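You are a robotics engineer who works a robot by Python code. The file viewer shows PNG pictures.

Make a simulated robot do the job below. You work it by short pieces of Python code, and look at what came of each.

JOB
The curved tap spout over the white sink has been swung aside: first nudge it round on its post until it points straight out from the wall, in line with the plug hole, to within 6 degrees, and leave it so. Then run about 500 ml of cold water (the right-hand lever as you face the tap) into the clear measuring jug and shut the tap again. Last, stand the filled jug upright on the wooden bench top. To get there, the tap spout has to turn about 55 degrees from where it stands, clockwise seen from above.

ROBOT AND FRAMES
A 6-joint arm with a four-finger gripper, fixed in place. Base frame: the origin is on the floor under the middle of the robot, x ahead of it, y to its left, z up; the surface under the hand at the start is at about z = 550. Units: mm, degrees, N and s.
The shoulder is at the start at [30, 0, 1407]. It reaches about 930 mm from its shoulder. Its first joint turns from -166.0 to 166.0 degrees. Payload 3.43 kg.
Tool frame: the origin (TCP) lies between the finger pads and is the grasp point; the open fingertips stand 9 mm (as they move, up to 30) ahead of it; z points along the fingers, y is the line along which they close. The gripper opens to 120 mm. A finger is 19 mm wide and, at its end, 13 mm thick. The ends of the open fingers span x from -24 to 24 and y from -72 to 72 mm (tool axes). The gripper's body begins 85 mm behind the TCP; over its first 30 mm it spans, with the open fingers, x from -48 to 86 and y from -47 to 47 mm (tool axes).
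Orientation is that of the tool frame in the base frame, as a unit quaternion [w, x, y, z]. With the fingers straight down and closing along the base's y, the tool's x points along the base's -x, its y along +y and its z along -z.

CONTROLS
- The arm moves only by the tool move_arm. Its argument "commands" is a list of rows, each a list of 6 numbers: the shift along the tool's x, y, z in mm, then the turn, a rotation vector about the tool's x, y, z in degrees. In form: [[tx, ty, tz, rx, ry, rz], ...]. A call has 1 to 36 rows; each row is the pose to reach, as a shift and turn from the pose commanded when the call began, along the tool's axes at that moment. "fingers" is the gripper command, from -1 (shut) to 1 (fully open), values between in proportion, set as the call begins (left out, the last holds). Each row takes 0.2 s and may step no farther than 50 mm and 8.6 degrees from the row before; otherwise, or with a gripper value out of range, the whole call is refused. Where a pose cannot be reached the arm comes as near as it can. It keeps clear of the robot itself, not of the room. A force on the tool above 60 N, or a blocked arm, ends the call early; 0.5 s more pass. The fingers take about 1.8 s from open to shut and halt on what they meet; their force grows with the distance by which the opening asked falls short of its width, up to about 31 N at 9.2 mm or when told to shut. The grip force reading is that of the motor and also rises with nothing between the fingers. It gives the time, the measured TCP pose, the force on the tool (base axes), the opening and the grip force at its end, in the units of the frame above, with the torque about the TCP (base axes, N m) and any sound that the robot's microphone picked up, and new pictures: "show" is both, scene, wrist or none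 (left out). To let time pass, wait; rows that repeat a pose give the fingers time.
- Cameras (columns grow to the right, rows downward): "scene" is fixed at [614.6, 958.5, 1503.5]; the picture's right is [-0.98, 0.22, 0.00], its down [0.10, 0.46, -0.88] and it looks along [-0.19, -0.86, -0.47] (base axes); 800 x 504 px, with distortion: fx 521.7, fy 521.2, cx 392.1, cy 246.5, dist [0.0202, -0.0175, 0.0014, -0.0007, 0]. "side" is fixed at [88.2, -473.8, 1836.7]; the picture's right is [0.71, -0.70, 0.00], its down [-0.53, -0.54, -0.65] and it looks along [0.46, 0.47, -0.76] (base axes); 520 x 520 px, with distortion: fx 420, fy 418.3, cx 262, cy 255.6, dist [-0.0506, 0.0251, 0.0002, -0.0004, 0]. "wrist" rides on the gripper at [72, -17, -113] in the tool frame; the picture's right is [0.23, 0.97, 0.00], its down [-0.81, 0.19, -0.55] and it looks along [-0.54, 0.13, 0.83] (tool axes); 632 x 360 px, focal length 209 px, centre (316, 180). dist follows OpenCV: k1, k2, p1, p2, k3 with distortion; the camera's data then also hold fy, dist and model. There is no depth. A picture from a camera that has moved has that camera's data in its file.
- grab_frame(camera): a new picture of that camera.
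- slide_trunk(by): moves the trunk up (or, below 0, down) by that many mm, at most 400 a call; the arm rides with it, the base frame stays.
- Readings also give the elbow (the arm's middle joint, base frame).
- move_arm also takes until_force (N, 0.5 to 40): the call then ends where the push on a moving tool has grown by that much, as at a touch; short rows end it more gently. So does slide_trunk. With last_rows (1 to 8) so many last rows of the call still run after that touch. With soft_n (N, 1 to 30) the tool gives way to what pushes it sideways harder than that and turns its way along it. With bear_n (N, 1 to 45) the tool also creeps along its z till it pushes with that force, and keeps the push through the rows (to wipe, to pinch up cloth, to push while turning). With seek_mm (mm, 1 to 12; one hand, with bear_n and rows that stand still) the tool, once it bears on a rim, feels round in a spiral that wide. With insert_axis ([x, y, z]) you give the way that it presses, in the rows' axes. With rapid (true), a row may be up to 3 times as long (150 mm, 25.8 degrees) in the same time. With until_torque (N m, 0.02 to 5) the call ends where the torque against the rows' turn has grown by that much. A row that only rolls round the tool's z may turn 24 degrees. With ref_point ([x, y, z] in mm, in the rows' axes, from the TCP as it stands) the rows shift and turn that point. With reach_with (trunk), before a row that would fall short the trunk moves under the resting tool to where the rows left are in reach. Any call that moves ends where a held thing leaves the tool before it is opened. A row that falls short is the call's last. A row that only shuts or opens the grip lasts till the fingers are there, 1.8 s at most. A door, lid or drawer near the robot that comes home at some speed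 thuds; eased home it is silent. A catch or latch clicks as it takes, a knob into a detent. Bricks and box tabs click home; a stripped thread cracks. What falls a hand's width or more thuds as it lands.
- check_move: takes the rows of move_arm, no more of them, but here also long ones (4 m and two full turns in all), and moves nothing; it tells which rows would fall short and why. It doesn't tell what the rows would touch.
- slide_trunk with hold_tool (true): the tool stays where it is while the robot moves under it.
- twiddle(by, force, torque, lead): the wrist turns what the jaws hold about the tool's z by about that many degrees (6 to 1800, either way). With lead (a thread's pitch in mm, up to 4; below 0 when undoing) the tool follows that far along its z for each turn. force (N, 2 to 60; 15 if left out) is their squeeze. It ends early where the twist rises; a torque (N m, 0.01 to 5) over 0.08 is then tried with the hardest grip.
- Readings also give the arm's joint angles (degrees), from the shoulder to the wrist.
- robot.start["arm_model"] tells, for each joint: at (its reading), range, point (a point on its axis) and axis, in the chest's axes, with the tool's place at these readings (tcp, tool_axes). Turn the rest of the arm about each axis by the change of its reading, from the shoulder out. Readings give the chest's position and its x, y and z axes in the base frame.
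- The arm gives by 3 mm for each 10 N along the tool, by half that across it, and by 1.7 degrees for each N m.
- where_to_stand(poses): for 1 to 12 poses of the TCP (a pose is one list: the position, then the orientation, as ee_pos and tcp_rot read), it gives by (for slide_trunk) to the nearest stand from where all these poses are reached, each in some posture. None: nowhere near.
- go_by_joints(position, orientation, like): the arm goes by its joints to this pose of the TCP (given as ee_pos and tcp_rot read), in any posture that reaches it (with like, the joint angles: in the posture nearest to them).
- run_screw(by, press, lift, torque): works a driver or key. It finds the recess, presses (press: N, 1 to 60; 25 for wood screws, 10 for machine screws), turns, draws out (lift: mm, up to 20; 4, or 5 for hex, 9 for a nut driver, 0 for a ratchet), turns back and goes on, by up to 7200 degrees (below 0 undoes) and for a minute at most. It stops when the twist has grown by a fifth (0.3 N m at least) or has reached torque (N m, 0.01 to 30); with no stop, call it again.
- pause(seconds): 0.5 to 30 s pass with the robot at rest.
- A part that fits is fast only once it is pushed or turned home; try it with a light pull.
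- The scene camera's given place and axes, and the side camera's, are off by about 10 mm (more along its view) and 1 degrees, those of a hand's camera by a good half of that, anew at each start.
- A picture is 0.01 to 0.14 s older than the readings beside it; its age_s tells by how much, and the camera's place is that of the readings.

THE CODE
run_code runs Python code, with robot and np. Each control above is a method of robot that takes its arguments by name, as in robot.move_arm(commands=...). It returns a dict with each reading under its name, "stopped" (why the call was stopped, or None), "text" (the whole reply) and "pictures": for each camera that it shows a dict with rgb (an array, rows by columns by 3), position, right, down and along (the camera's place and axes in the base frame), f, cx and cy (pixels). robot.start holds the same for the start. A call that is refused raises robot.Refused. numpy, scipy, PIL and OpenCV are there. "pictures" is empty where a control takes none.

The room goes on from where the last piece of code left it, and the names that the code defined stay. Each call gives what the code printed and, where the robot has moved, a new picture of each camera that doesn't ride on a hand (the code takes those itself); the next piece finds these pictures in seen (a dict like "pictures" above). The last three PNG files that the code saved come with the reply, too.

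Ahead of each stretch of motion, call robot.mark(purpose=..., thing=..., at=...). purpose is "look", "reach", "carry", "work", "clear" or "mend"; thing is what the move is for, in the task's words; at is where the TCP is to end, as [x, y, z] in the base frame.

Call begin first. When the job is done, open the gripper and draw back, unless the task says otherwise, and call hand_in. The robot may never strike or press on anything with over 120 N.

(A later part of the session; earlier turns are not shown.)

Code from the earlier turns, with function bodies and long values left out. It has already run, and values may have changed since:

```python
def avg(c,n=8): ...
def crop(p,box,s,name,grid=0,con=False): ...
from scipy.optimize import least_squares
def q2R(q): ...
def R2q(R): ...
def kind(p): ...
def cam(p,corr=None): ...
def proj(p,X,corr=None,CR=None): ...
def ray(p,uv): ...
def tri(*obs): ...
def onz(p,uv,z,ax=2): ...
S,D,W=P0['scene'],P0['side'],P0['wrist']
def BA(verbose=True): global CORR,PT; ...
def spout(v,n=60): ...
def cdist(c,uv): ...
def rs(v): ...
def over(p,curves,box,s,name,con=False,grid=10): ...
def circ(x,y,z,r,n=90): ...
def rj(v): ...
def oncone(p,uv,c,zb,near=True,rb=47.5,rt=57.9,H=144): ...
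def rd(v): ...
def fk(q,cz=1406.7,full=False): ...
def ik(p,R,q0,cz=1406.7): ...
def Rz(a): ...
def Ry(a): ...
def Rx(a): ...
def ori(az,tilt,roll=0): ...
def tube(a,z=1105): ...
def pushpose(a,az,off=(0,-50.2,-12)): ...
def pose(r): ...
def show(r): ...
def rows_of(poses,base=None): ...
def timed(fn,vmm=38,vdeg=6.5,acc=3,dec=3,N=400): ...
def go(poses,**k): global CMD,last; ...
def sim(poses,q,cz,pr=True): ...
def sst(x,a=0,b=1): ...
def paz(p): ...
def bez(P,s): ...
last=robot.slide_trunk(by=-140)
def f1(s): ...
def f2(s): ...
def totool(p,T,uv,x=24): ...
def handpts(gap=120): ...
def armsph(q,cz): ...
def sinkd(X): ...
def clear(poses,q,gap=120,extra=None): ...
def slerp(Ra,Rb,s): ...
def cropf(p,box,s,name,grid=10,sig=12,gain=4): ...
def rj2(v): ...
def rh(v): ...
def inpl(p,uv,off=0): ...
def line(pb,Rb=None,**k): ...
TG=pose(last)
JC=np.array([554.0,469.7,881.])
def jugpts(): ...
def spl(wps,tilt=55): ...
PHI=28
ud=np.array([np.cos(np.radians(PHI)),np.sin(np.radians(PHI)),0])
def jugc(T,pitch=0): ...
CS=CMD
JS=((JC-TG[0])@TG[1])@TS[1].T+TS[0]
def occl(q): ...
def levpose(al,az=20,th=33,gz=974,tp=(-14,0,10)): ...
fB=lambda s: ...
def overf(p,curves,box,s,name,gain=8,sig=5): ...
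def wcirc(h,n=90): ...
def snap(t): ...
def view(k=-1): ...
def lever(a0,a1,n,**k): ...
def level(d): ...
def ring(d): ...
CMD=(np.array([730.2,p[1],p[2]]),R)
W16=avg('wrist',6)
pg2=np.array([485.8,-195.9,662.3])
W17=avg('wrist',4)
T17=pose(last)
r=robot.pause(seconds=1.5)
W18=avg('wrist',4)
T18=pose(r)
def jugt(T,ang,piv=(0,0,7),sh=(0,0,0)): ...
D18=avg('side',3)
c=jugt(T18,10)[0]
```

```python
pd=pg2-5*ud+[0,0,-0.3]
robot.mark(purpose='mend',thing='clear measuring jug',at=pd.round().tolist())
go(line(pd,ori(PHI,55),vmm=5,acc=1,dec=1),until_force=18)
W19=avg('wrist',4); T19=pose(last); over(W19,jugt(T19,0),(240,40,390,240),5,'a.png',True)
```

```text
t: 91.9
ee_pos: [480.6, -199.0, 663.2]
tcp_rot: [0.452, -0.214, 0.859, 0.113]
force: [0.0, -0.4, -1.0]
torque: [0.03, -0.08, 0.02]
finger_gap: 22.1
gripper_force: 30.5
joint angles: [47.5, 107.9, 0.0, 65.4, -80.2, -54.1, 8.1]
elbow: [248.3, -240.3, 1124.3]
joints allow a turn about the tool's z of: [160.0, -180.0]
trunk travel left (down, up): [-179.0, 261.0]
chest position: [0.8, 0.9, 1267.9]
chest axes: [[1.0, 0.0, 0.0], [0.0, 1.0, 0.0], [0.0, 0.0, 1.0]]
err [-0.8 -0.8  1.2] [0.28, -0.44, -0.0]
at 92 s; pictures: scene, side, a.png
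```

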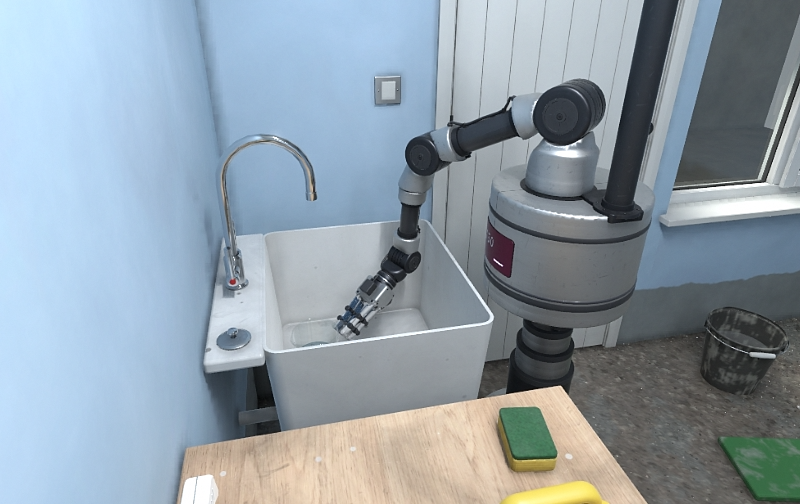

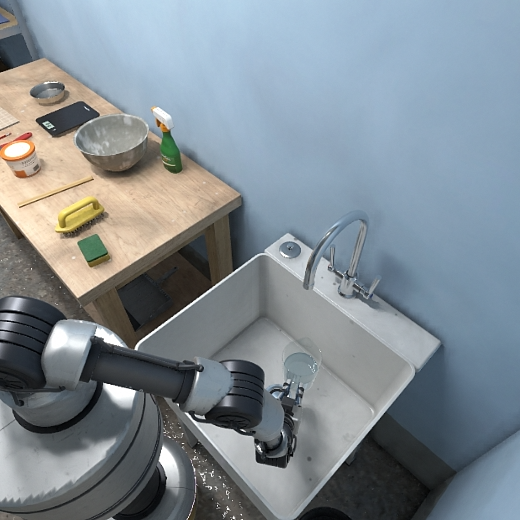

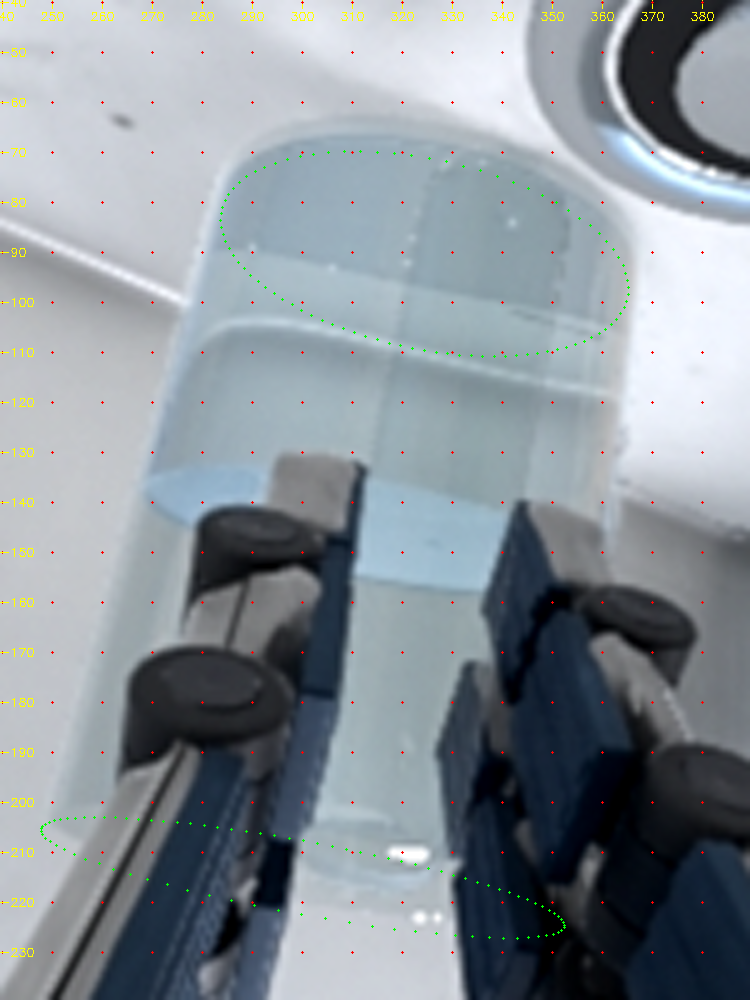

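```python
pq=CMD[0]+28*ud+[0,0,1]
robot.mark(purpose='reach',thing='clear measuring jug',at=(CMD[0]+94*ud).round().tolist())
go([CMD]*3+line(pq,ori(PHI,35),vmm=10,vdeg=5,acc=2,dec=1),fingers=1)
W20=avg('wrist',8); T20=pose(last)
JS2=((JC-TG[0])@TG[1])@T19[1].T+T19[0]; JS2[2]=552.2; print(JS2)
over(W20,[circ(JS2[0],JS2[1],JS2[2]+h,r) for h,r in [(67,51.7),(144.3,58.5)]],(190,0,450,240),5,'a.png',True)
cropf(W20,(230,50,410,240),7,'b.png',gain=8,sig=5)
```

```text
t: 95.5
ee_pos: [504.9, -184.9, 664.0]
tcp_rot: [0.294, -0.23, 0.925, 0.071]
force: [0.5, 0.4, -0.4]
torque: [-0.03, -0.02, -0.01]
finger_gap: 119.8
gripper_force: 0.0
joint angles: [35.9, 97.7, 0.0, 74.0, -75.1, -32.3, 13.7]
elbow: [310.5, -202.7, 1182.3]
joints allow a turn about the tool's z of: [150.0, -180.0]
trunk travel left (down, up): [-179.0, 261.0]
chest position: [0.8, 1.0, 1267.9]
chest axes: [[1.0, 0.0, 0.0], [0.0, 1.0, -0.0001], [0.0, 0.0001, 1.0]]
err [-1.2  0.2  1. ] [-0.1, -0.29, -0.14]
[ 569.4 -151.8  552.2]
at 96 s; pictures: scene, side, a.png, b.png
```

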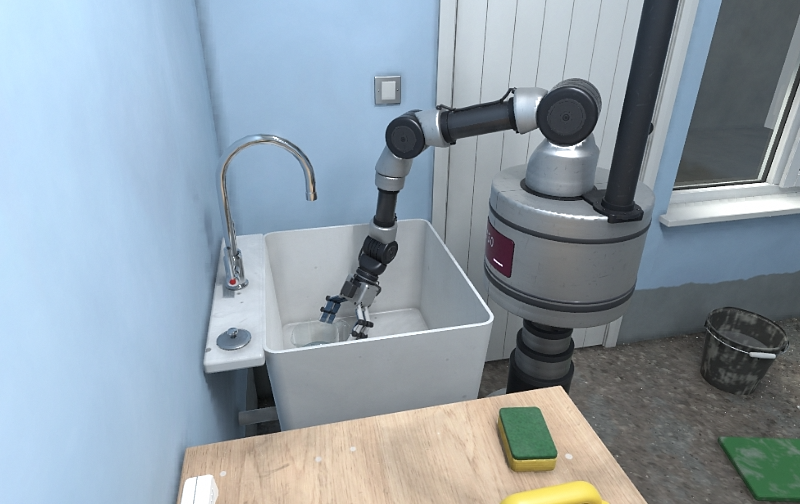

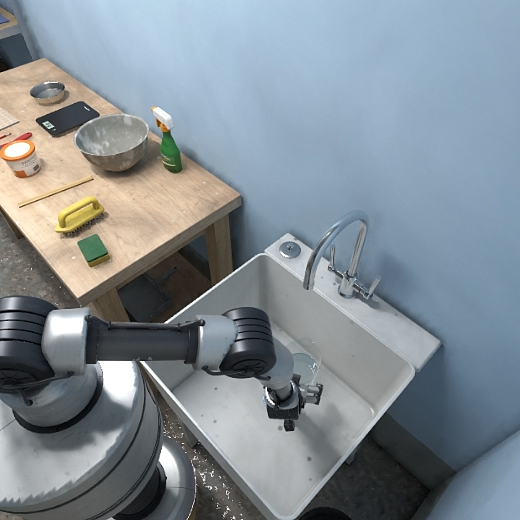

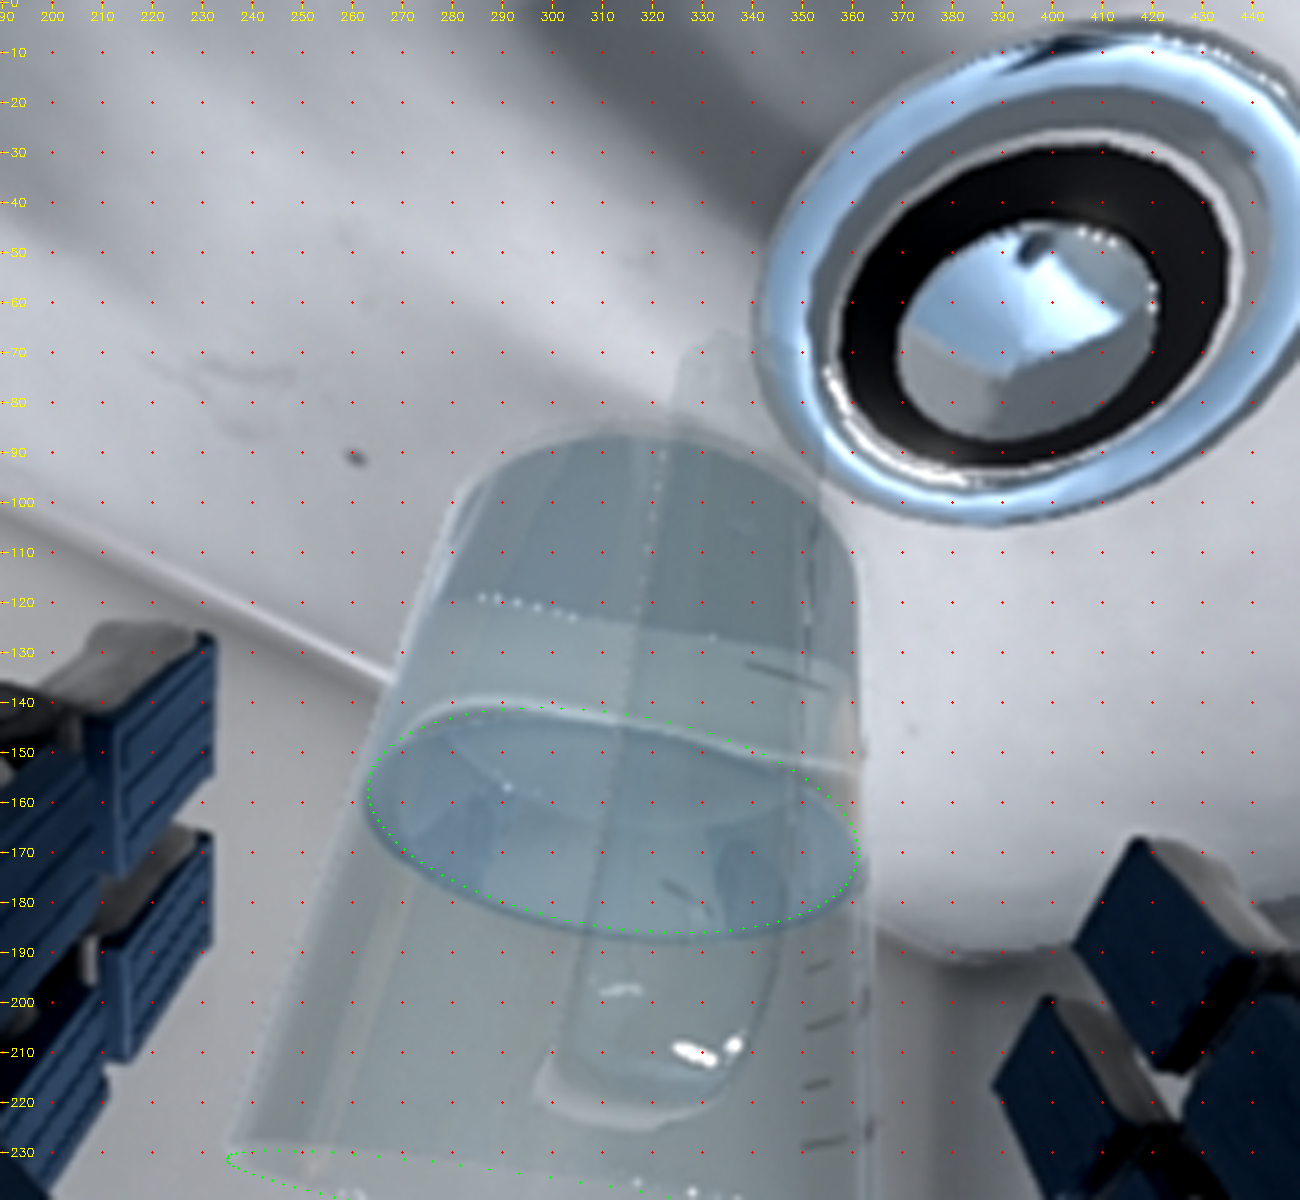

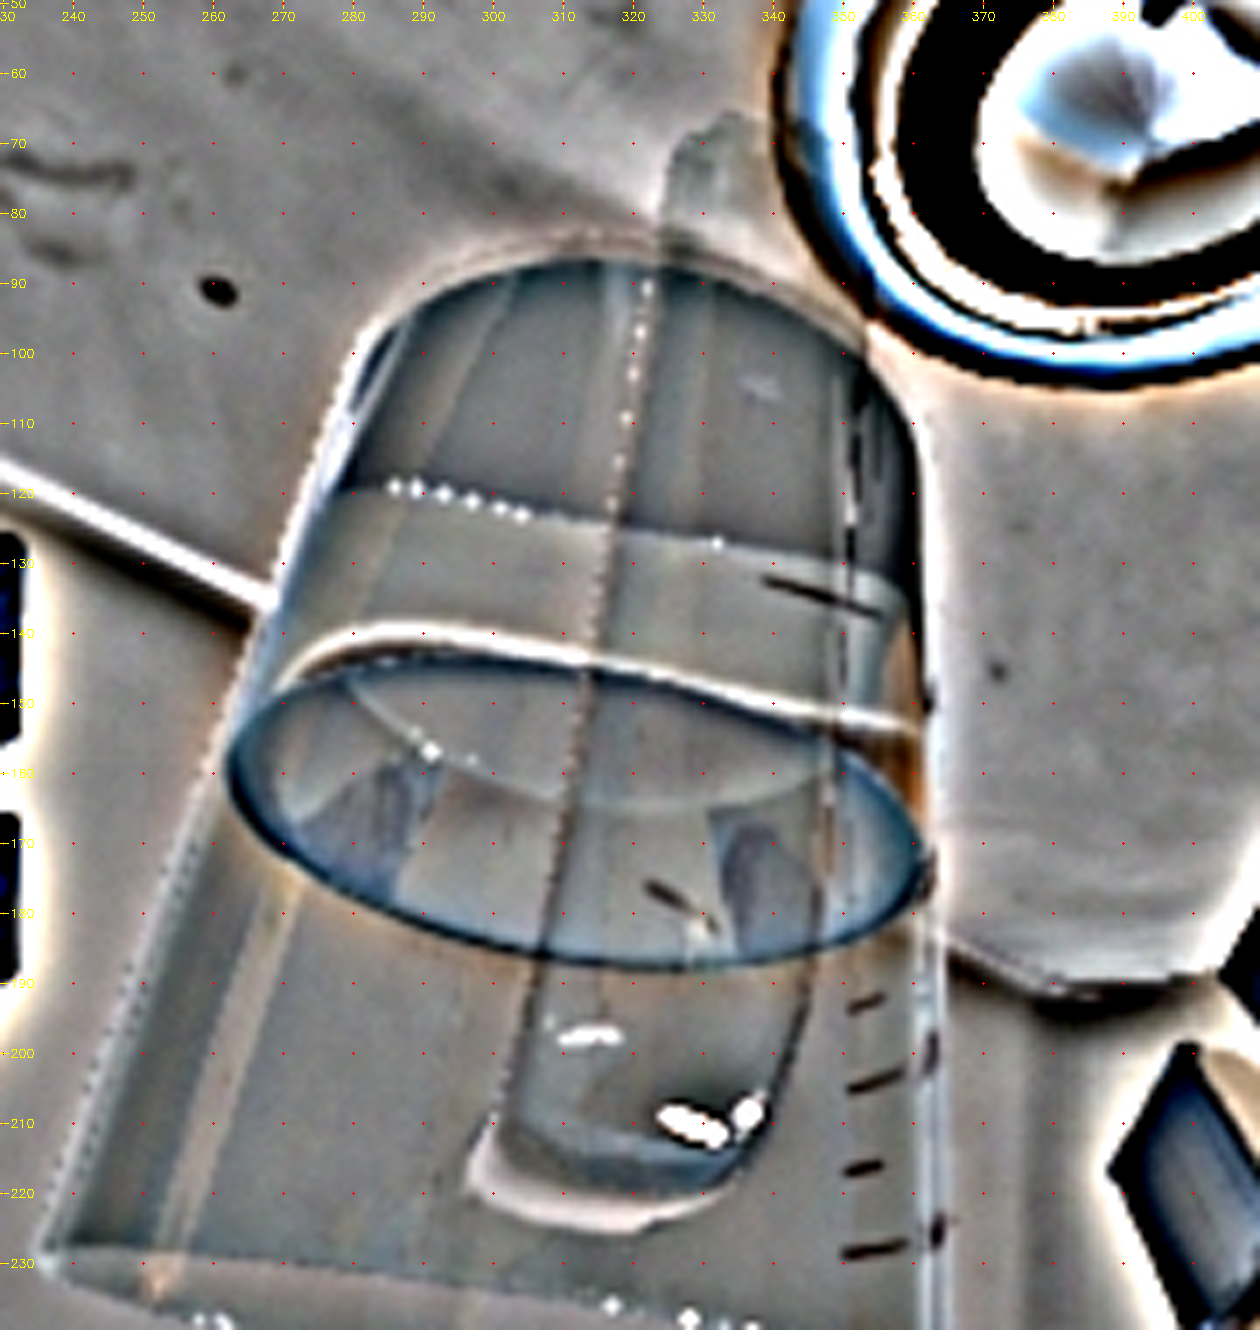

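```python
sil=[(270,129),(260,157.5),(250,186),(240,214),(235.4,228),(362.6,130),(364,170),(365,200),(365.7,235)]
def rsil(v):
    x,y,zb,rb,rt=v; r=[]
    for uv in sil:
        C,d=ray(W20,uv); t=np.linspace(100,400,1500); X=C+t[:,None]*d
        r.append((np.hypot(X[:,0]-x,X[:,1]-y)-(rb+(rt-rb)*(X[:,2]-zb)/144.3)).min())
    cc=proj(W20,circ(x,y,zb,rb)); r+=[cdist(cc,np.array(u)) for u in [(315,82.3),(295,86.5)]]
    cc=proj(W20,circ(x,y,zb+144.3,rt)); r+=[cdist(cc,np.array(u)) for u in [(260,228.2),(300,232)]]
    return r
o=least_squares(rsil,[*JS2,49,58.5],diff_step=1e-4); print(o.x,o.fun); J3=o.x
vd=np.cross([0,0,1],ud); dlt=np.r_[J3[:2],0]-T20[0]; print('ahead',dlt@ud,'left',dlt@vd)
crop(W20,(215,190,400,290),7,'a.png',10,True)
overf(W20,[circ(J3[0],J3[1],J3[2]+144.3,J3[4])],(215,190,400,290),7,'b.png')
```

```text
[ 568.4 -152.1  550.7   48.9   59.2] [ 0.2  0.1 -0.   0.  -0.3 -0.3  0.   0.2  0.  -0.1  0.2  0.4 -0.4]
ahead 71.4177591294959 left -0.8565460959876102
at 96 s; pictures: a.png, b.png
```

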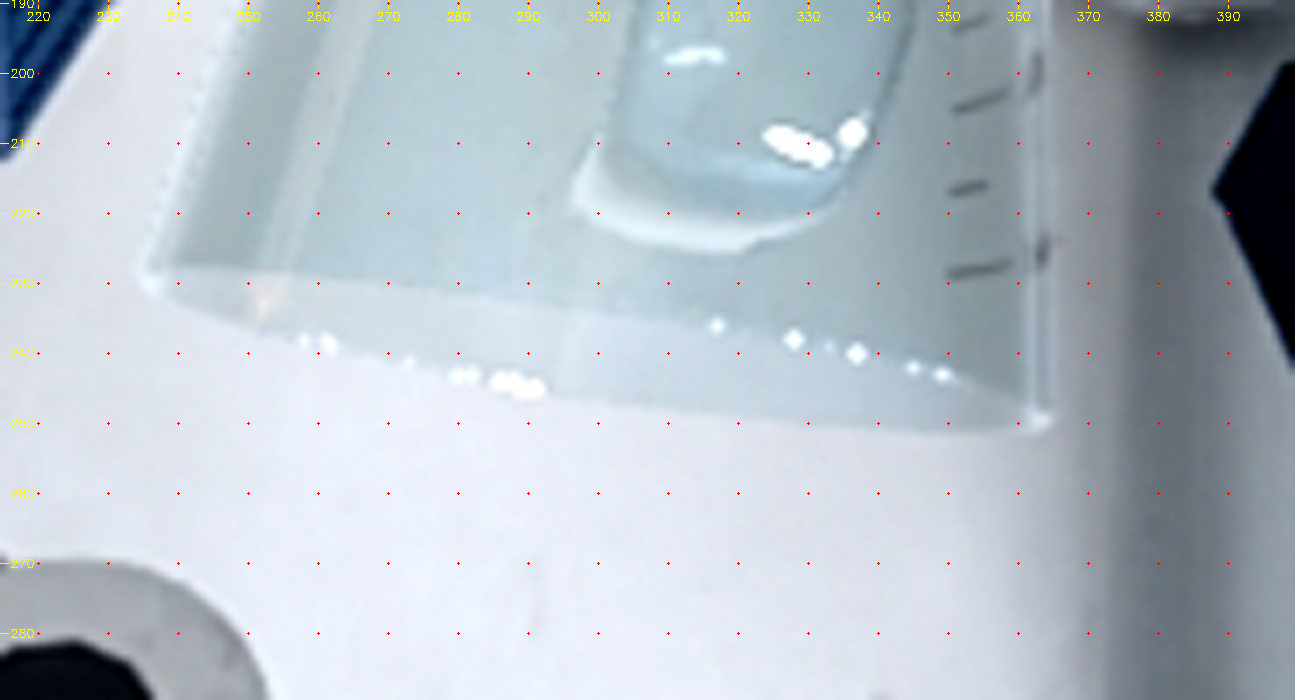

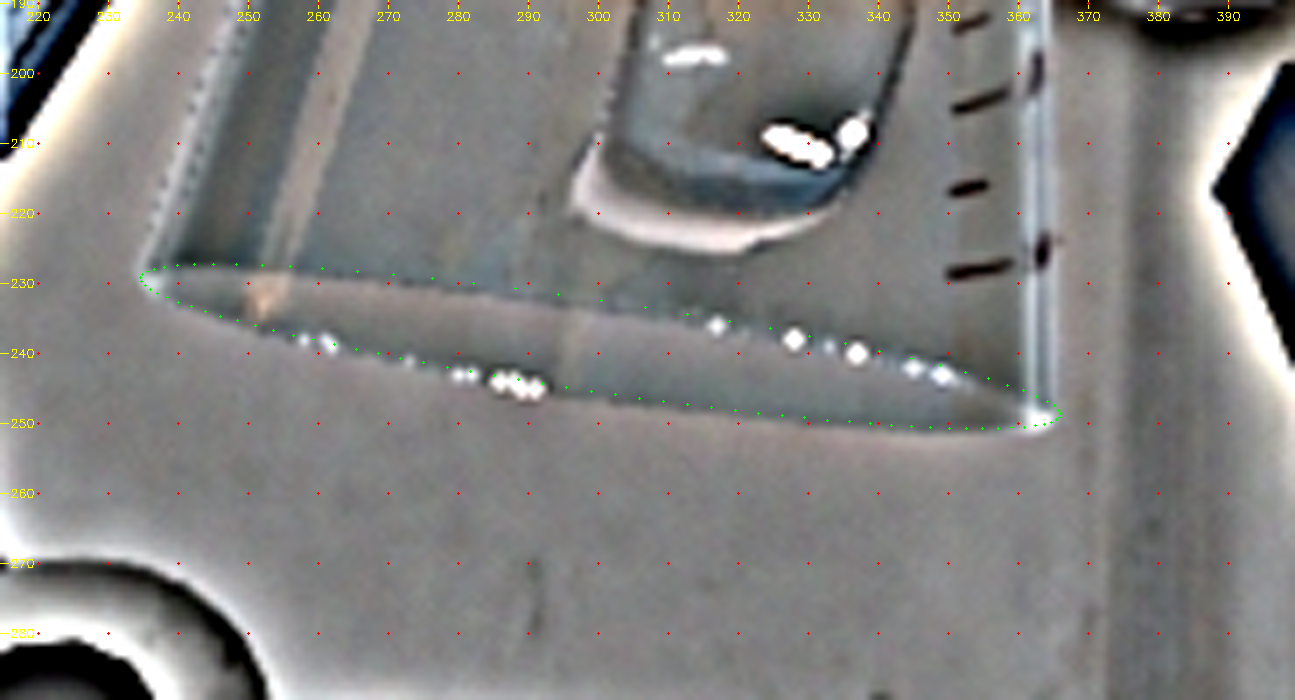

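```python
pb2=CMD[0]+76*ud-0.8*vd+[0,0,-2.5]
robot.mark(purpose='reach',thing='clear measuring jug',at=pb2.round().tolist())
go(line(pb2,vmm=14,acc=1,dec=3))
W21=avg('wrist',6); T21=pose(last); dlt=np.r_[J3[:2],0]-T21[0]; print('ahead',dlt@ud,'left',dlt@vd)
over(W21,[circ(J3[0],J3[1],J3[2]+144.3,J3[4]),circ(J3[0],J3[1],J3[2],J3[3])],(130,0,490,320),3,'a.png',True)
crop(avg('scene',3),(275,270,385,355),10,'c.png',10,True)
```

```text
t: 97.4
ee_pos: [572.9, -150.1, 659.7]
tcp_rot: [0.289, -0.229, 0.926, 0.074]
force: [0.9, 0.6, -0.2]
torque: [-0.01, -0.01, 0.0]
finger_gap: 119.8
gripper_force: 0.0
joint angles: [27.4, 100.7, 0.0, 62.4, -81.5, -28.4, 30.6]
elbow: [335.5, -155.9, 1163.9]
joints allow a turn about the tool's z of: [140.0, -200.0]
trunk travel left (down, up): [-179.0, 261.0]
chest position: [0.9, 1.0, 1267.9]
chest axes: [[1.0, 0.0, -0.0001], [0.0, 1.0, 0.0], [0.0001, 0.0, 1.0]]
err [-0.7  0.  -0.8] [0.11, 0.36, -0.13]
ahead -4.960287569860129 left 0.34094394196229605
at 97 s; pictures: scene, side, a.png, c.png
```

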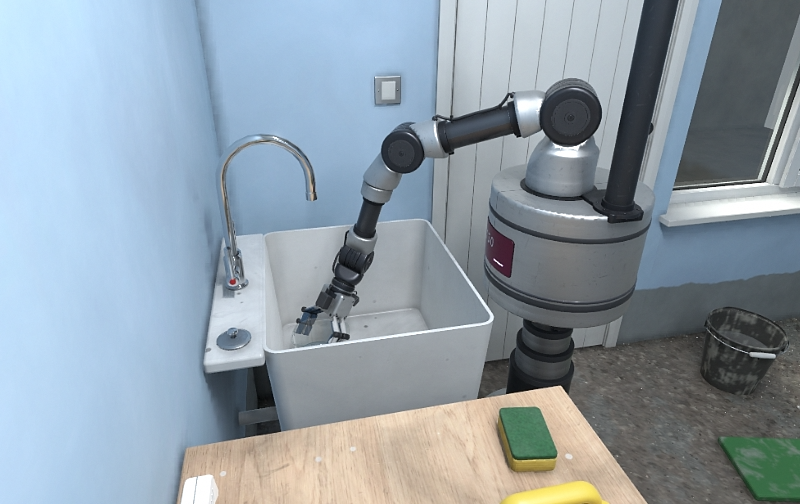

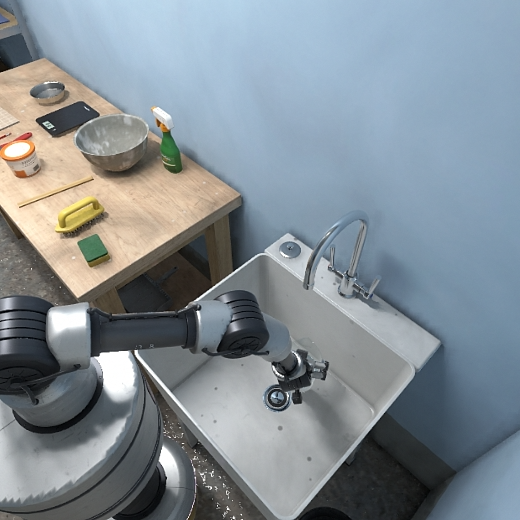

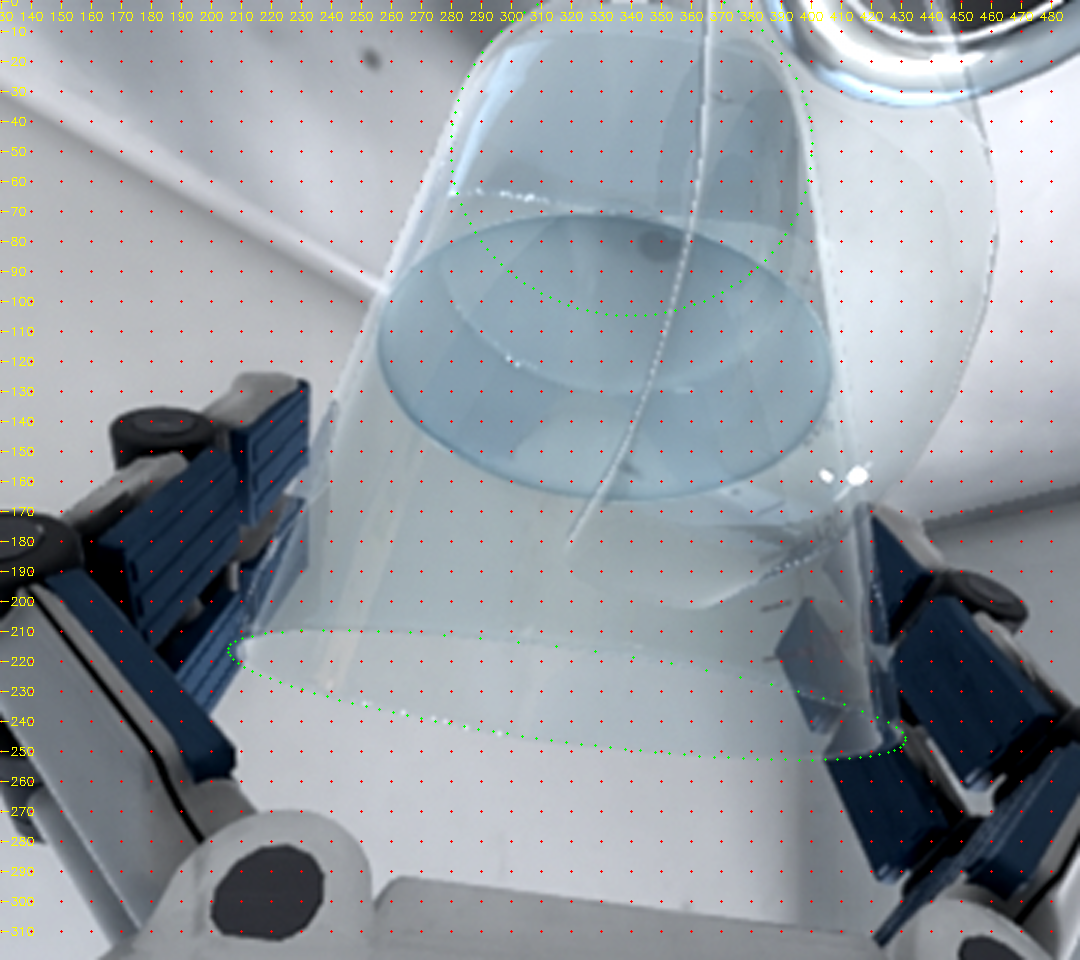

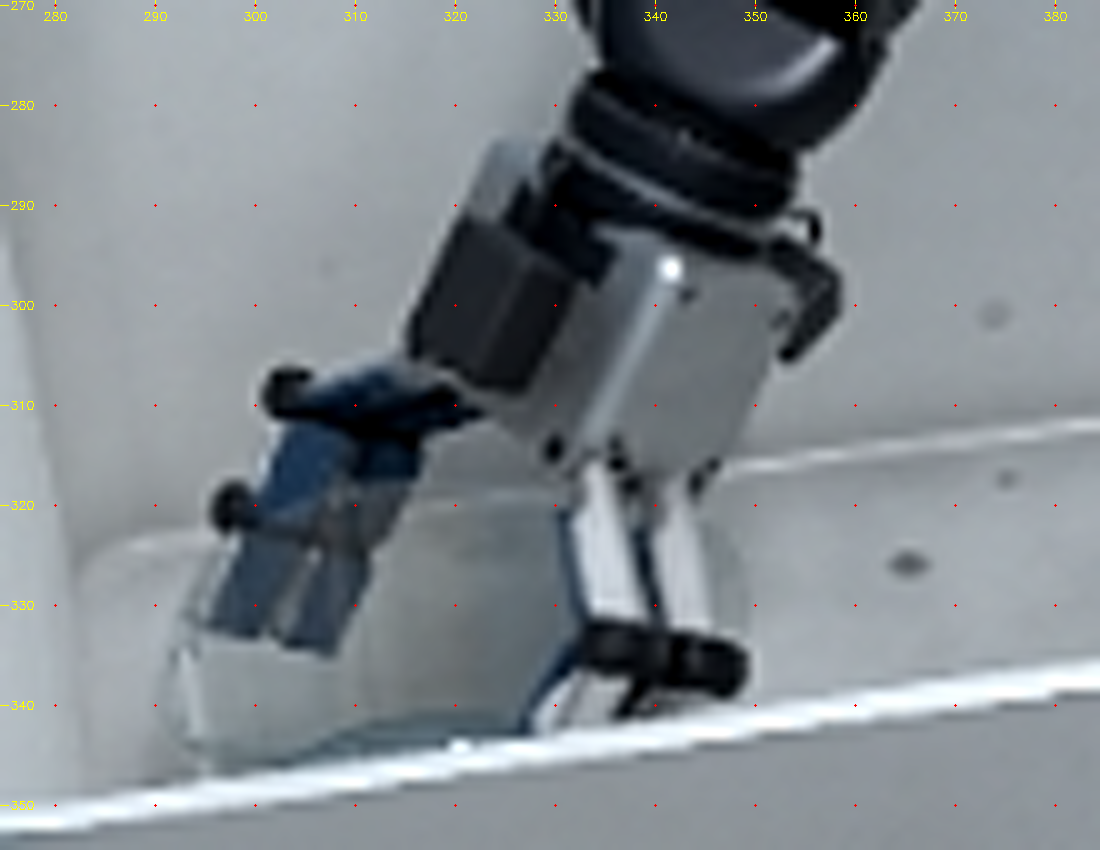

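```python
go([CMD]*3,fingers=0.65)
W22=avg('wrist',4); T22=pose(last)
assert 108<last['finger_gap']<119.5 and last['gripper_force']>25
robot.mark(purpose='carry',thing='clear measuring jug',at=[553,474,989])
go(line(CMD[0]+[0,0,20],vmm=8,acc=2,dec=1))
r=robot.pause(seconds=1.5); print(r['text'])
W23=avg('wrist',4); T23=pose(r)
def jugb(T): return [((c-T21[0])@T21[1])@T[1].T+T[0] for c in [circ(J3[0],J3[1],J3[2]+144.3,J3[4]),circ(J3[0],J3[1],J3[2],J3[3])]]
over(W22,jugb(T22),(130,0,490,320),3,'a.png',True); over(W23,jugb(T23),(130,0,490,320),3,'b.png',True)
```

```text
t: 98.6
ee_pos: [572.8, -150.1, 660.0]
tcp_rot: [0.289, -0.229, 0.926, 0.074]
force: [-0.8, 0.7, 0.4]
mean force: [-0.13, 0.41, 0.4]
torque: [0.0, 0.01, -0.01]
finger_gap: 118.0
gripper_force: 30.3
joint angles: [27.4, 100.6, 0.0, 62.5, -81.4, -28.4, 30.6]
elbow: [335.5, -155.9, 1163.9]
joints allow a turn about the tool's z of: [140.0, -200.0]
trunk travel left (down, up): [-179.0, 261.0]
chest position: [0.7, 0.9, 1267.9]
chest axes: [[1.0, 0.0, 0.0001], [0.0, 1.0, 0.0], [-0.0001, 0.0, 1.0]]
err [-0.8  0.  -0.5] [0.11, 0.36, -0.13]
t: 100.0
ee_pos: [572.6, -149.7, 679.8]
tcp_rot: [0.289, -0.229, 0.926, 0.074]
force: [0.9, -0.6, -7.9]
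torque: [0.03, -0.01, 0.02]
finger_gap: 118.0
gripper_force: 30.5
joint angles: [27.5, 96.9, 0.0, 67.3, -79.4, -28.6, 28.2]
elbow: [339.6, -157.0, 1188.9]
joints allow a turn about the tool's z of: [140.0, -200.0]
trunk travel left (down, up): [-179.0, 261.0]
chest position: [1.4, 0.1, 1268.0]
chest axes: [[1.0, 0.0, -0.0005], [0.0, 1.0, 0.0001], [0.0005, -0.0001, 1.0]]
err [-1.   0.4 -0.7] [0.11, 0.36, -0.13]
t: 101.5
ee_pos: [572.5, -149.8, 679.6]
tcp_rot: [0.289, -0.229, 0.926, 0.074]
force: [0.2, 0.3, -7.4]
mean force: [-0.26, 0.15, -6.98]
torque: [0.04, -0.03, -0.01]
finger_gap: 118.0
gripper_force: 30.7
joint angles: [27.5, 96.9, 0.0, 67.3, -79.4, -28.6, 28.2]
elbow: [339.6, -157.0, 1188.9]
trunk travel left (down, up): [-179.0, 261.0]
chest position: [1.3, 0.1, 1268.1]
chest axes: [[1.0, 0.0, -0.0004], [0.0, 1.0, 0.0001], [0.0004, -0.0001, 1.0]]
at 101 s; pictures: scene, side, a.png, b.png
```

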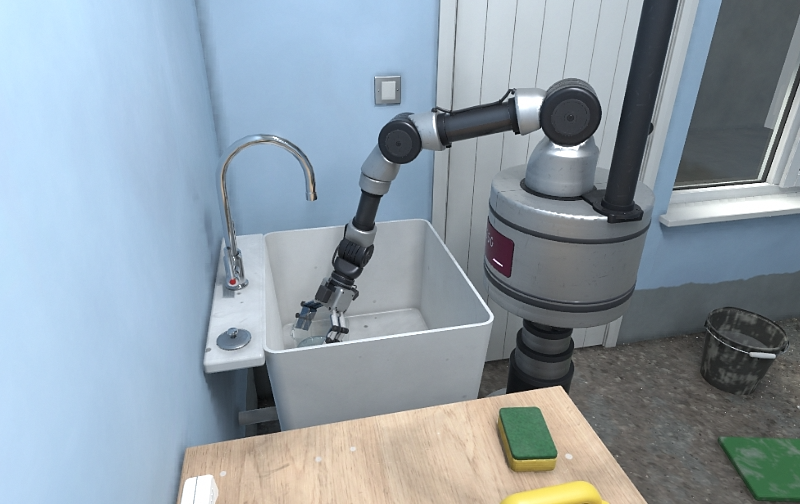

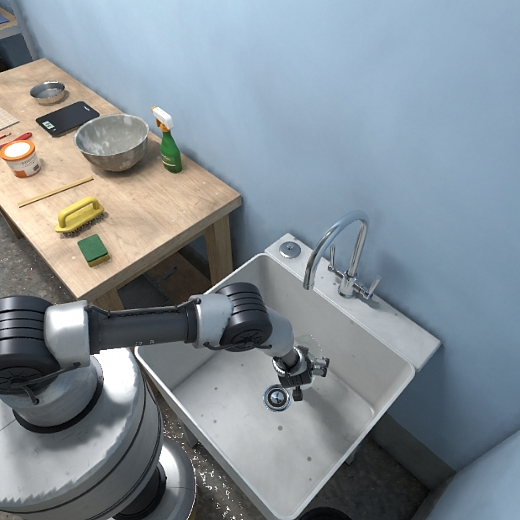

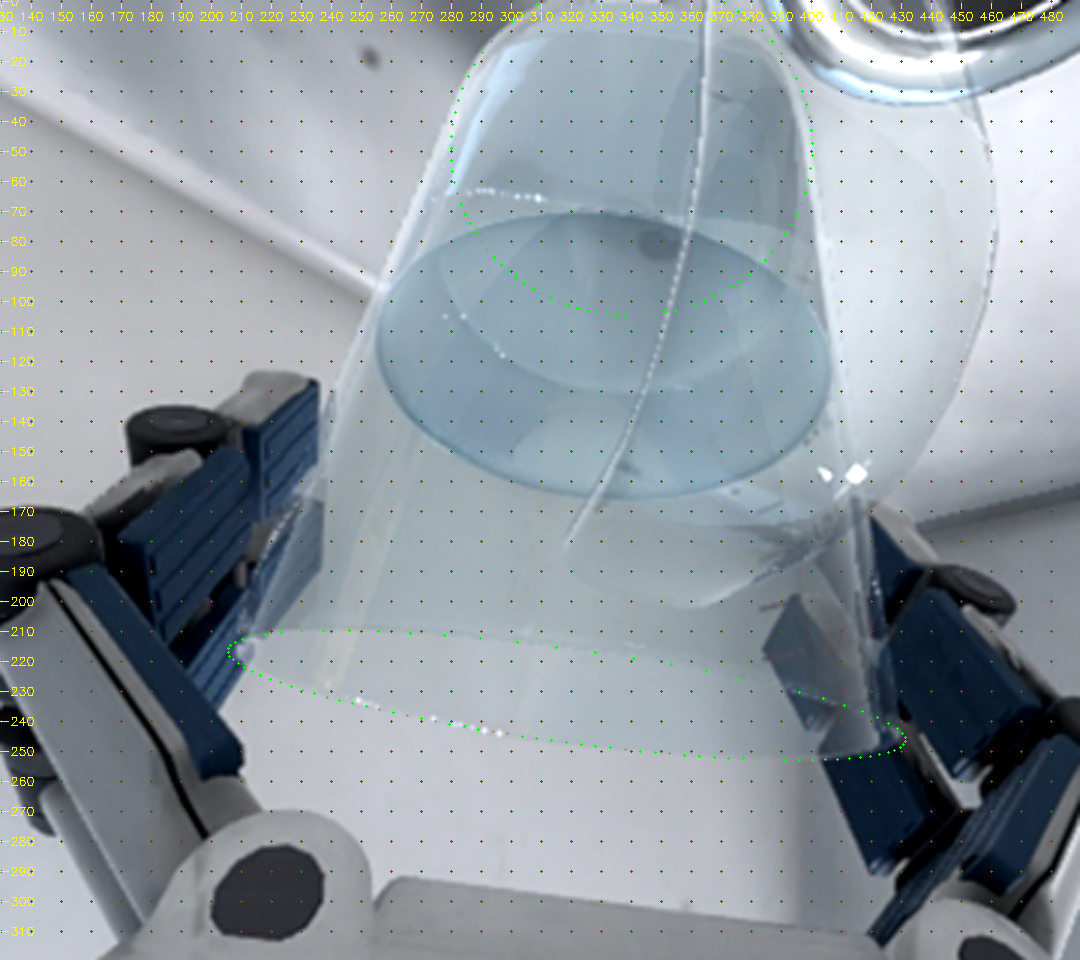

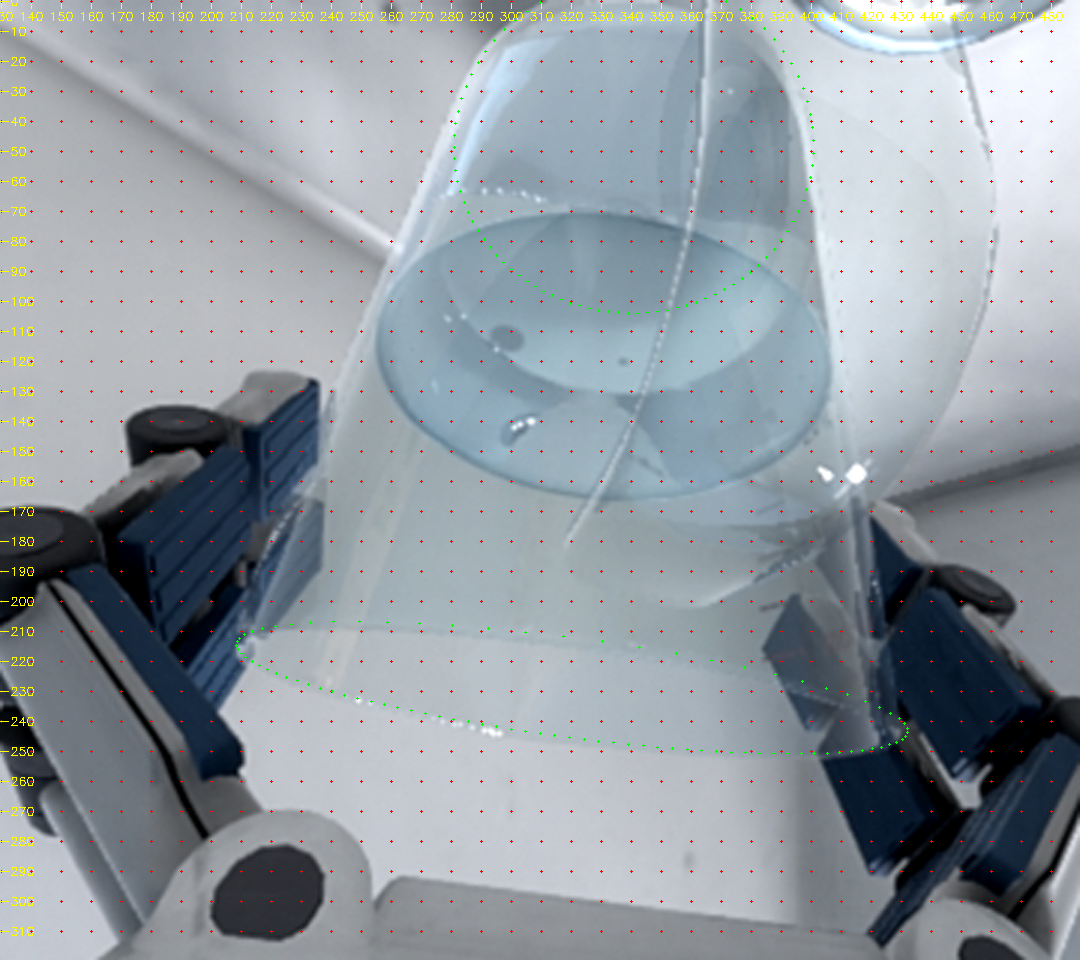

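```python
P=np.r_[circ(J3[0],J3[1],J3[2],49,24),circ(J3[0],J3[1],J3[2]+72,54,24),circ(J3[0],J3[1],J3[2]+144,59,24),[J3[:3]+ud*73+[0,0,144]],[J3[:3]-ud*98+[0,0,28]]]
JP2=(P-T21[0])@T21[1]
AZB=98; pbench=np.array([552,468,881+108.5])
pc0=CMD[0].copy()
def f3(s):
    p=bez([pc0,[545,-60,800],[470,-30,1000],[480,-20,1110],[530,230,1045],pbench+[0,-25,70],pbench+[0,0,11]],s)
    return p,ori(PHI+(AZB-PHI)*sst(s,.1,1),35)
ps=timed(f3,vmm=31,vdeg=5,acc=4,dec=5); print(len(ps))
clear(ps,last['joint angles'],118,JP2)
print(robot.check_move(commands=rows_of(ps))['text'])
print('bottle',onz(D,(172,165),881),'bowl',onz(D,(112,168),900),onz(D,(135,150),990))
```

```text
32
[ 572.4 -146.6  685.3] [ 27.1  95.9   0.   69.2 -77.2 -28.8  25.9] 0.0 spout h/a 211 98 room h/a 44 140
[ 569.9 -139.8  695.1] [ 26.5  93.9   0.   72.7 -74.  -29.1  22.9] 0.0 spout h/a 206 95 room h/a 46 142
[ 565.9 -130.3  710.3] [ 25.6  90.8   0.   77.7 -69.8 -29.5  19. ] 0.0 spout h/a 193 90 room h/a 50 146
[ 560.3 -118.7  731. ] [ 24.6  86.9   0.   83.9 -65.1 -30.2  14.8] 0.0 spout h/a 173 87 room h/a 56 152
[ 552.8 -105.6  757.5] [ 23.4  82.1   0.   90.9 -60.5 -31.   10.7] 0.0 spout h/a 146 85 room h/a 64 160
[545.3 -93.6 784.5] [ 22.4  77.4   0.   97.2 -57.3 -31.8   8. ] 0.0 spout h/a 120 85 room h/a 71 172
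[537.8 -82.2 811.8] [ 21.5  72.7   0.  102.8 -55.7 -32.3   6.4] 0.0 spout h/a 96 80 room h/a 79 186
[530.6 -71.1 839.3] [ 20.6  68.1   0.  107.7 -55.5 -32.5   6. ] 0.0 spout h/a 74 79 room h/a 88 203
[523.8 -59.6 866.7] [ 19.8  63.5   0.  112.  -56.7 -32.4   6.5] 0.0 spout h/a 59 82 room h/a 94 216
[517.6 -47.3 893.9] [ 18.8  58.9   0.  115.7 -59.2 -32.    8. ] 0.0 spout h/a 54 79 room h/a 98 223
[512.1 -33.5 920.6] [ 17.7  54.4   0.  118.7 -63.  -31.4  10.7] 0.0 spout h/a 62 80 room h/a 101 232
[507.7 -17.7 946.2] [ 16.3  50.1   0.  120.9 -68.  -30.7  14.6] 0.0 spout h/a 75 86 room h/a 88 241
[504.6   0.9 970.2] [ 14.5  46.2   0.  122.3 -74.1 -30.2  19.5] 0.0 spout h/a 79 95 room h/a 69 251
[503.   22.6 991.6] [ 12.2  42.9   0.  122.8 -80.8 -30.   25.2] 0.0 spout h/a 86 105 room h/a 53 259
[ 502.9   47.2 1009.5] [  9.4  40.3   0.  122.4 -87.4 -30.1  31.1] 0.0 spout h/a 103 112 room h/a 47 265
[ 504.3   74.2 1023.7] [  6.3  38.7   0.  121.3 -93.4 -30.6  36.6] 0.0 spout h/a 118 120 room h/a 55 268
[ 506.7  102.7 1034.2] [  2.9  37.9   0.  119.4 -98.7 -31.2  41.7] 0.0 spout h/a 122 130 room h/a 65 270
[ 509.9  132.1 1041.7] [  -0.5   37.8    0.   117.  -103.2  -32.    46.2] 0.0 spout h/a 133 142 room h/a 72 271
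[ 513.5  161.9 1046.7] [  -4.    38.4    0.   114.1 -107.2  -32.9   50.3] 0.0 spout h/a 150 157 room h/a 77 271
[ 517.5  192.  1049.6] [  -7.3   39.4    0.   110.8 -110.8  -33.8   54.1] 0.0 spout h/a 172 175 room h/a 81 265
[ 521.7  222.2 1050.9] [ -10.5   40.9    0.   107.  -114.1  -34.8   57.7] 0.0 spout h/a 198 194 room h/a 91 252
[ 525.9  252.4 1050.9] [ -13.6   42.8    0.   102.8 -117.2  -36.    61.2] 0.0 spout h/a 226 216 room h/a 81 239
[ 530.1  282.6 1049.7] [ -16.4   45.     0.    98.2 -120.2  -37.3   64.7] 0.0 spout h/a 256 240 room h/a 64 227
[ 534.3  312.8 1047.5] [ -19.2   47.5    0.    93.1 -123.1  -38.8   68. ] 0.0 spout h/a 287 266 room h/a 59 216
[ 538.3  342.8 1044.3] [ -21.8   50.4    0.    87.5 -125.9  -40.5   71.4] 0.0 spout h/a 319 292 room h/a 55 205
[ 542.2  372.8 1040.1] [ -24.2   53.6    0.    81.3 -128.6  -42.4   74.7] 0.0 spout h/a 350 319 room h/a 51 194
[ 545.8  402.5 1034.3] [ -26.5   57.3    0.    74.5 -131.2  -44.6   78.1] 0.0 spout h/a 379 347 room h/a 45 184
[ 548.6  426.9 1027.7] [ -28.3   60.8    0.    68.2 -133.2  -46.5   80.8] 0.0 spout h/a 404 370 room h/a 38 177
[ 550.5  445.7 1020.3] [ -29.6   64.     0.    62.9 -134.7  -48.    83. ] 0.0 spout h/a 423 381 room h/a 31 172
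[ 551.5  458.6 1012.3] [ -30.5   66.6    0.    58.8 -135.5  -49.    84.4] 0.0 spout h/a 437 380 room h/a 23 169
[ 551.9  465.6 1005. ] [ -31.    68.3    0.    56.6 -135.9  -49.3   85.1] 0.0 spout h/a 444 377 room h/a 16 167
[ 552.   468.  1000.5] [ -31.2   69.1    0.    55.7 -135.9  -49.2   85.3] 0.0 spout h/a 446 376 room h/a 11 167
every row is in reach
bottle [723.9 643.8 881. ] bowl [547.4 759.4 900. ] [610.6 671.4 990. ]
at 101 s; pictures: scene, side
```

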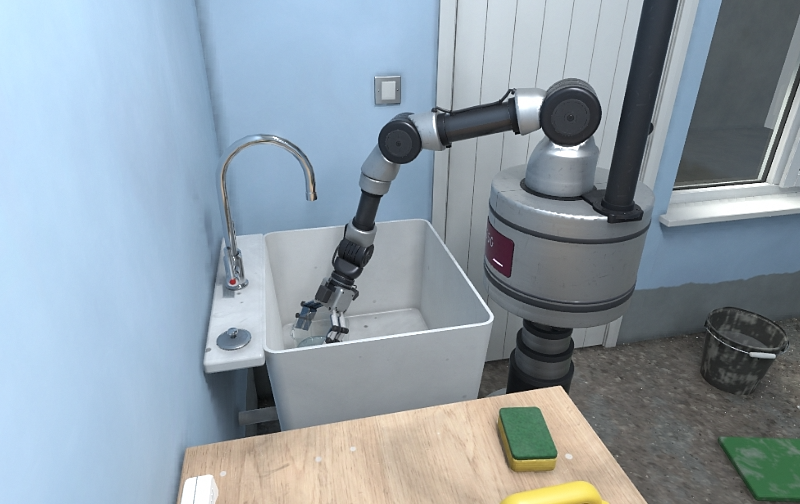

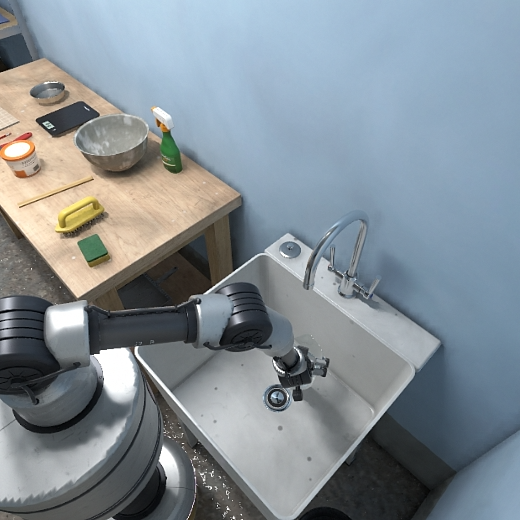

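```python
robot.mark(purpose='carry',thing='clear measuring jug',at=pbench.round().tolist())
go(ps)
W24=avg('wrist',4); T24=pose(last); over(W24,jugb(T24),(130,0,490,320),3,'a.png',True)
```

```text
t: 108.2
ee_pos: [551.5, 468.3, 1001.3]
tcp_rot: [-0.196, 0.719, -0.627, -0.228]
force: [-0.4, 0.1, -6.8]
torque: [0.01, 0.03, 0.01]
finger_gap: 118.0
gripper_force: 30.1
joint angles: [-31.1, 69.0, 0.0, 55.7, -135.9, -49.4, 85.4]
elbow: [323.0, 178.2, 1363.2]
joints allow a turn about the tool's z of: [80.0, -250.0]
trunk travel left (down, up): [-179.0, 261.0]
chest position: [1.0, 0.2, 1267.6]
chest axes: [[1.0, 0.0, -0.0004], [0.0, 1.0, -0.0004], [0.0004, 0.0004, 1.0]]
err [-0.5  0.3  0.8] [-0.05, 0.23, -0.11]
at 108 s; pictures: scene, side, a.png
```

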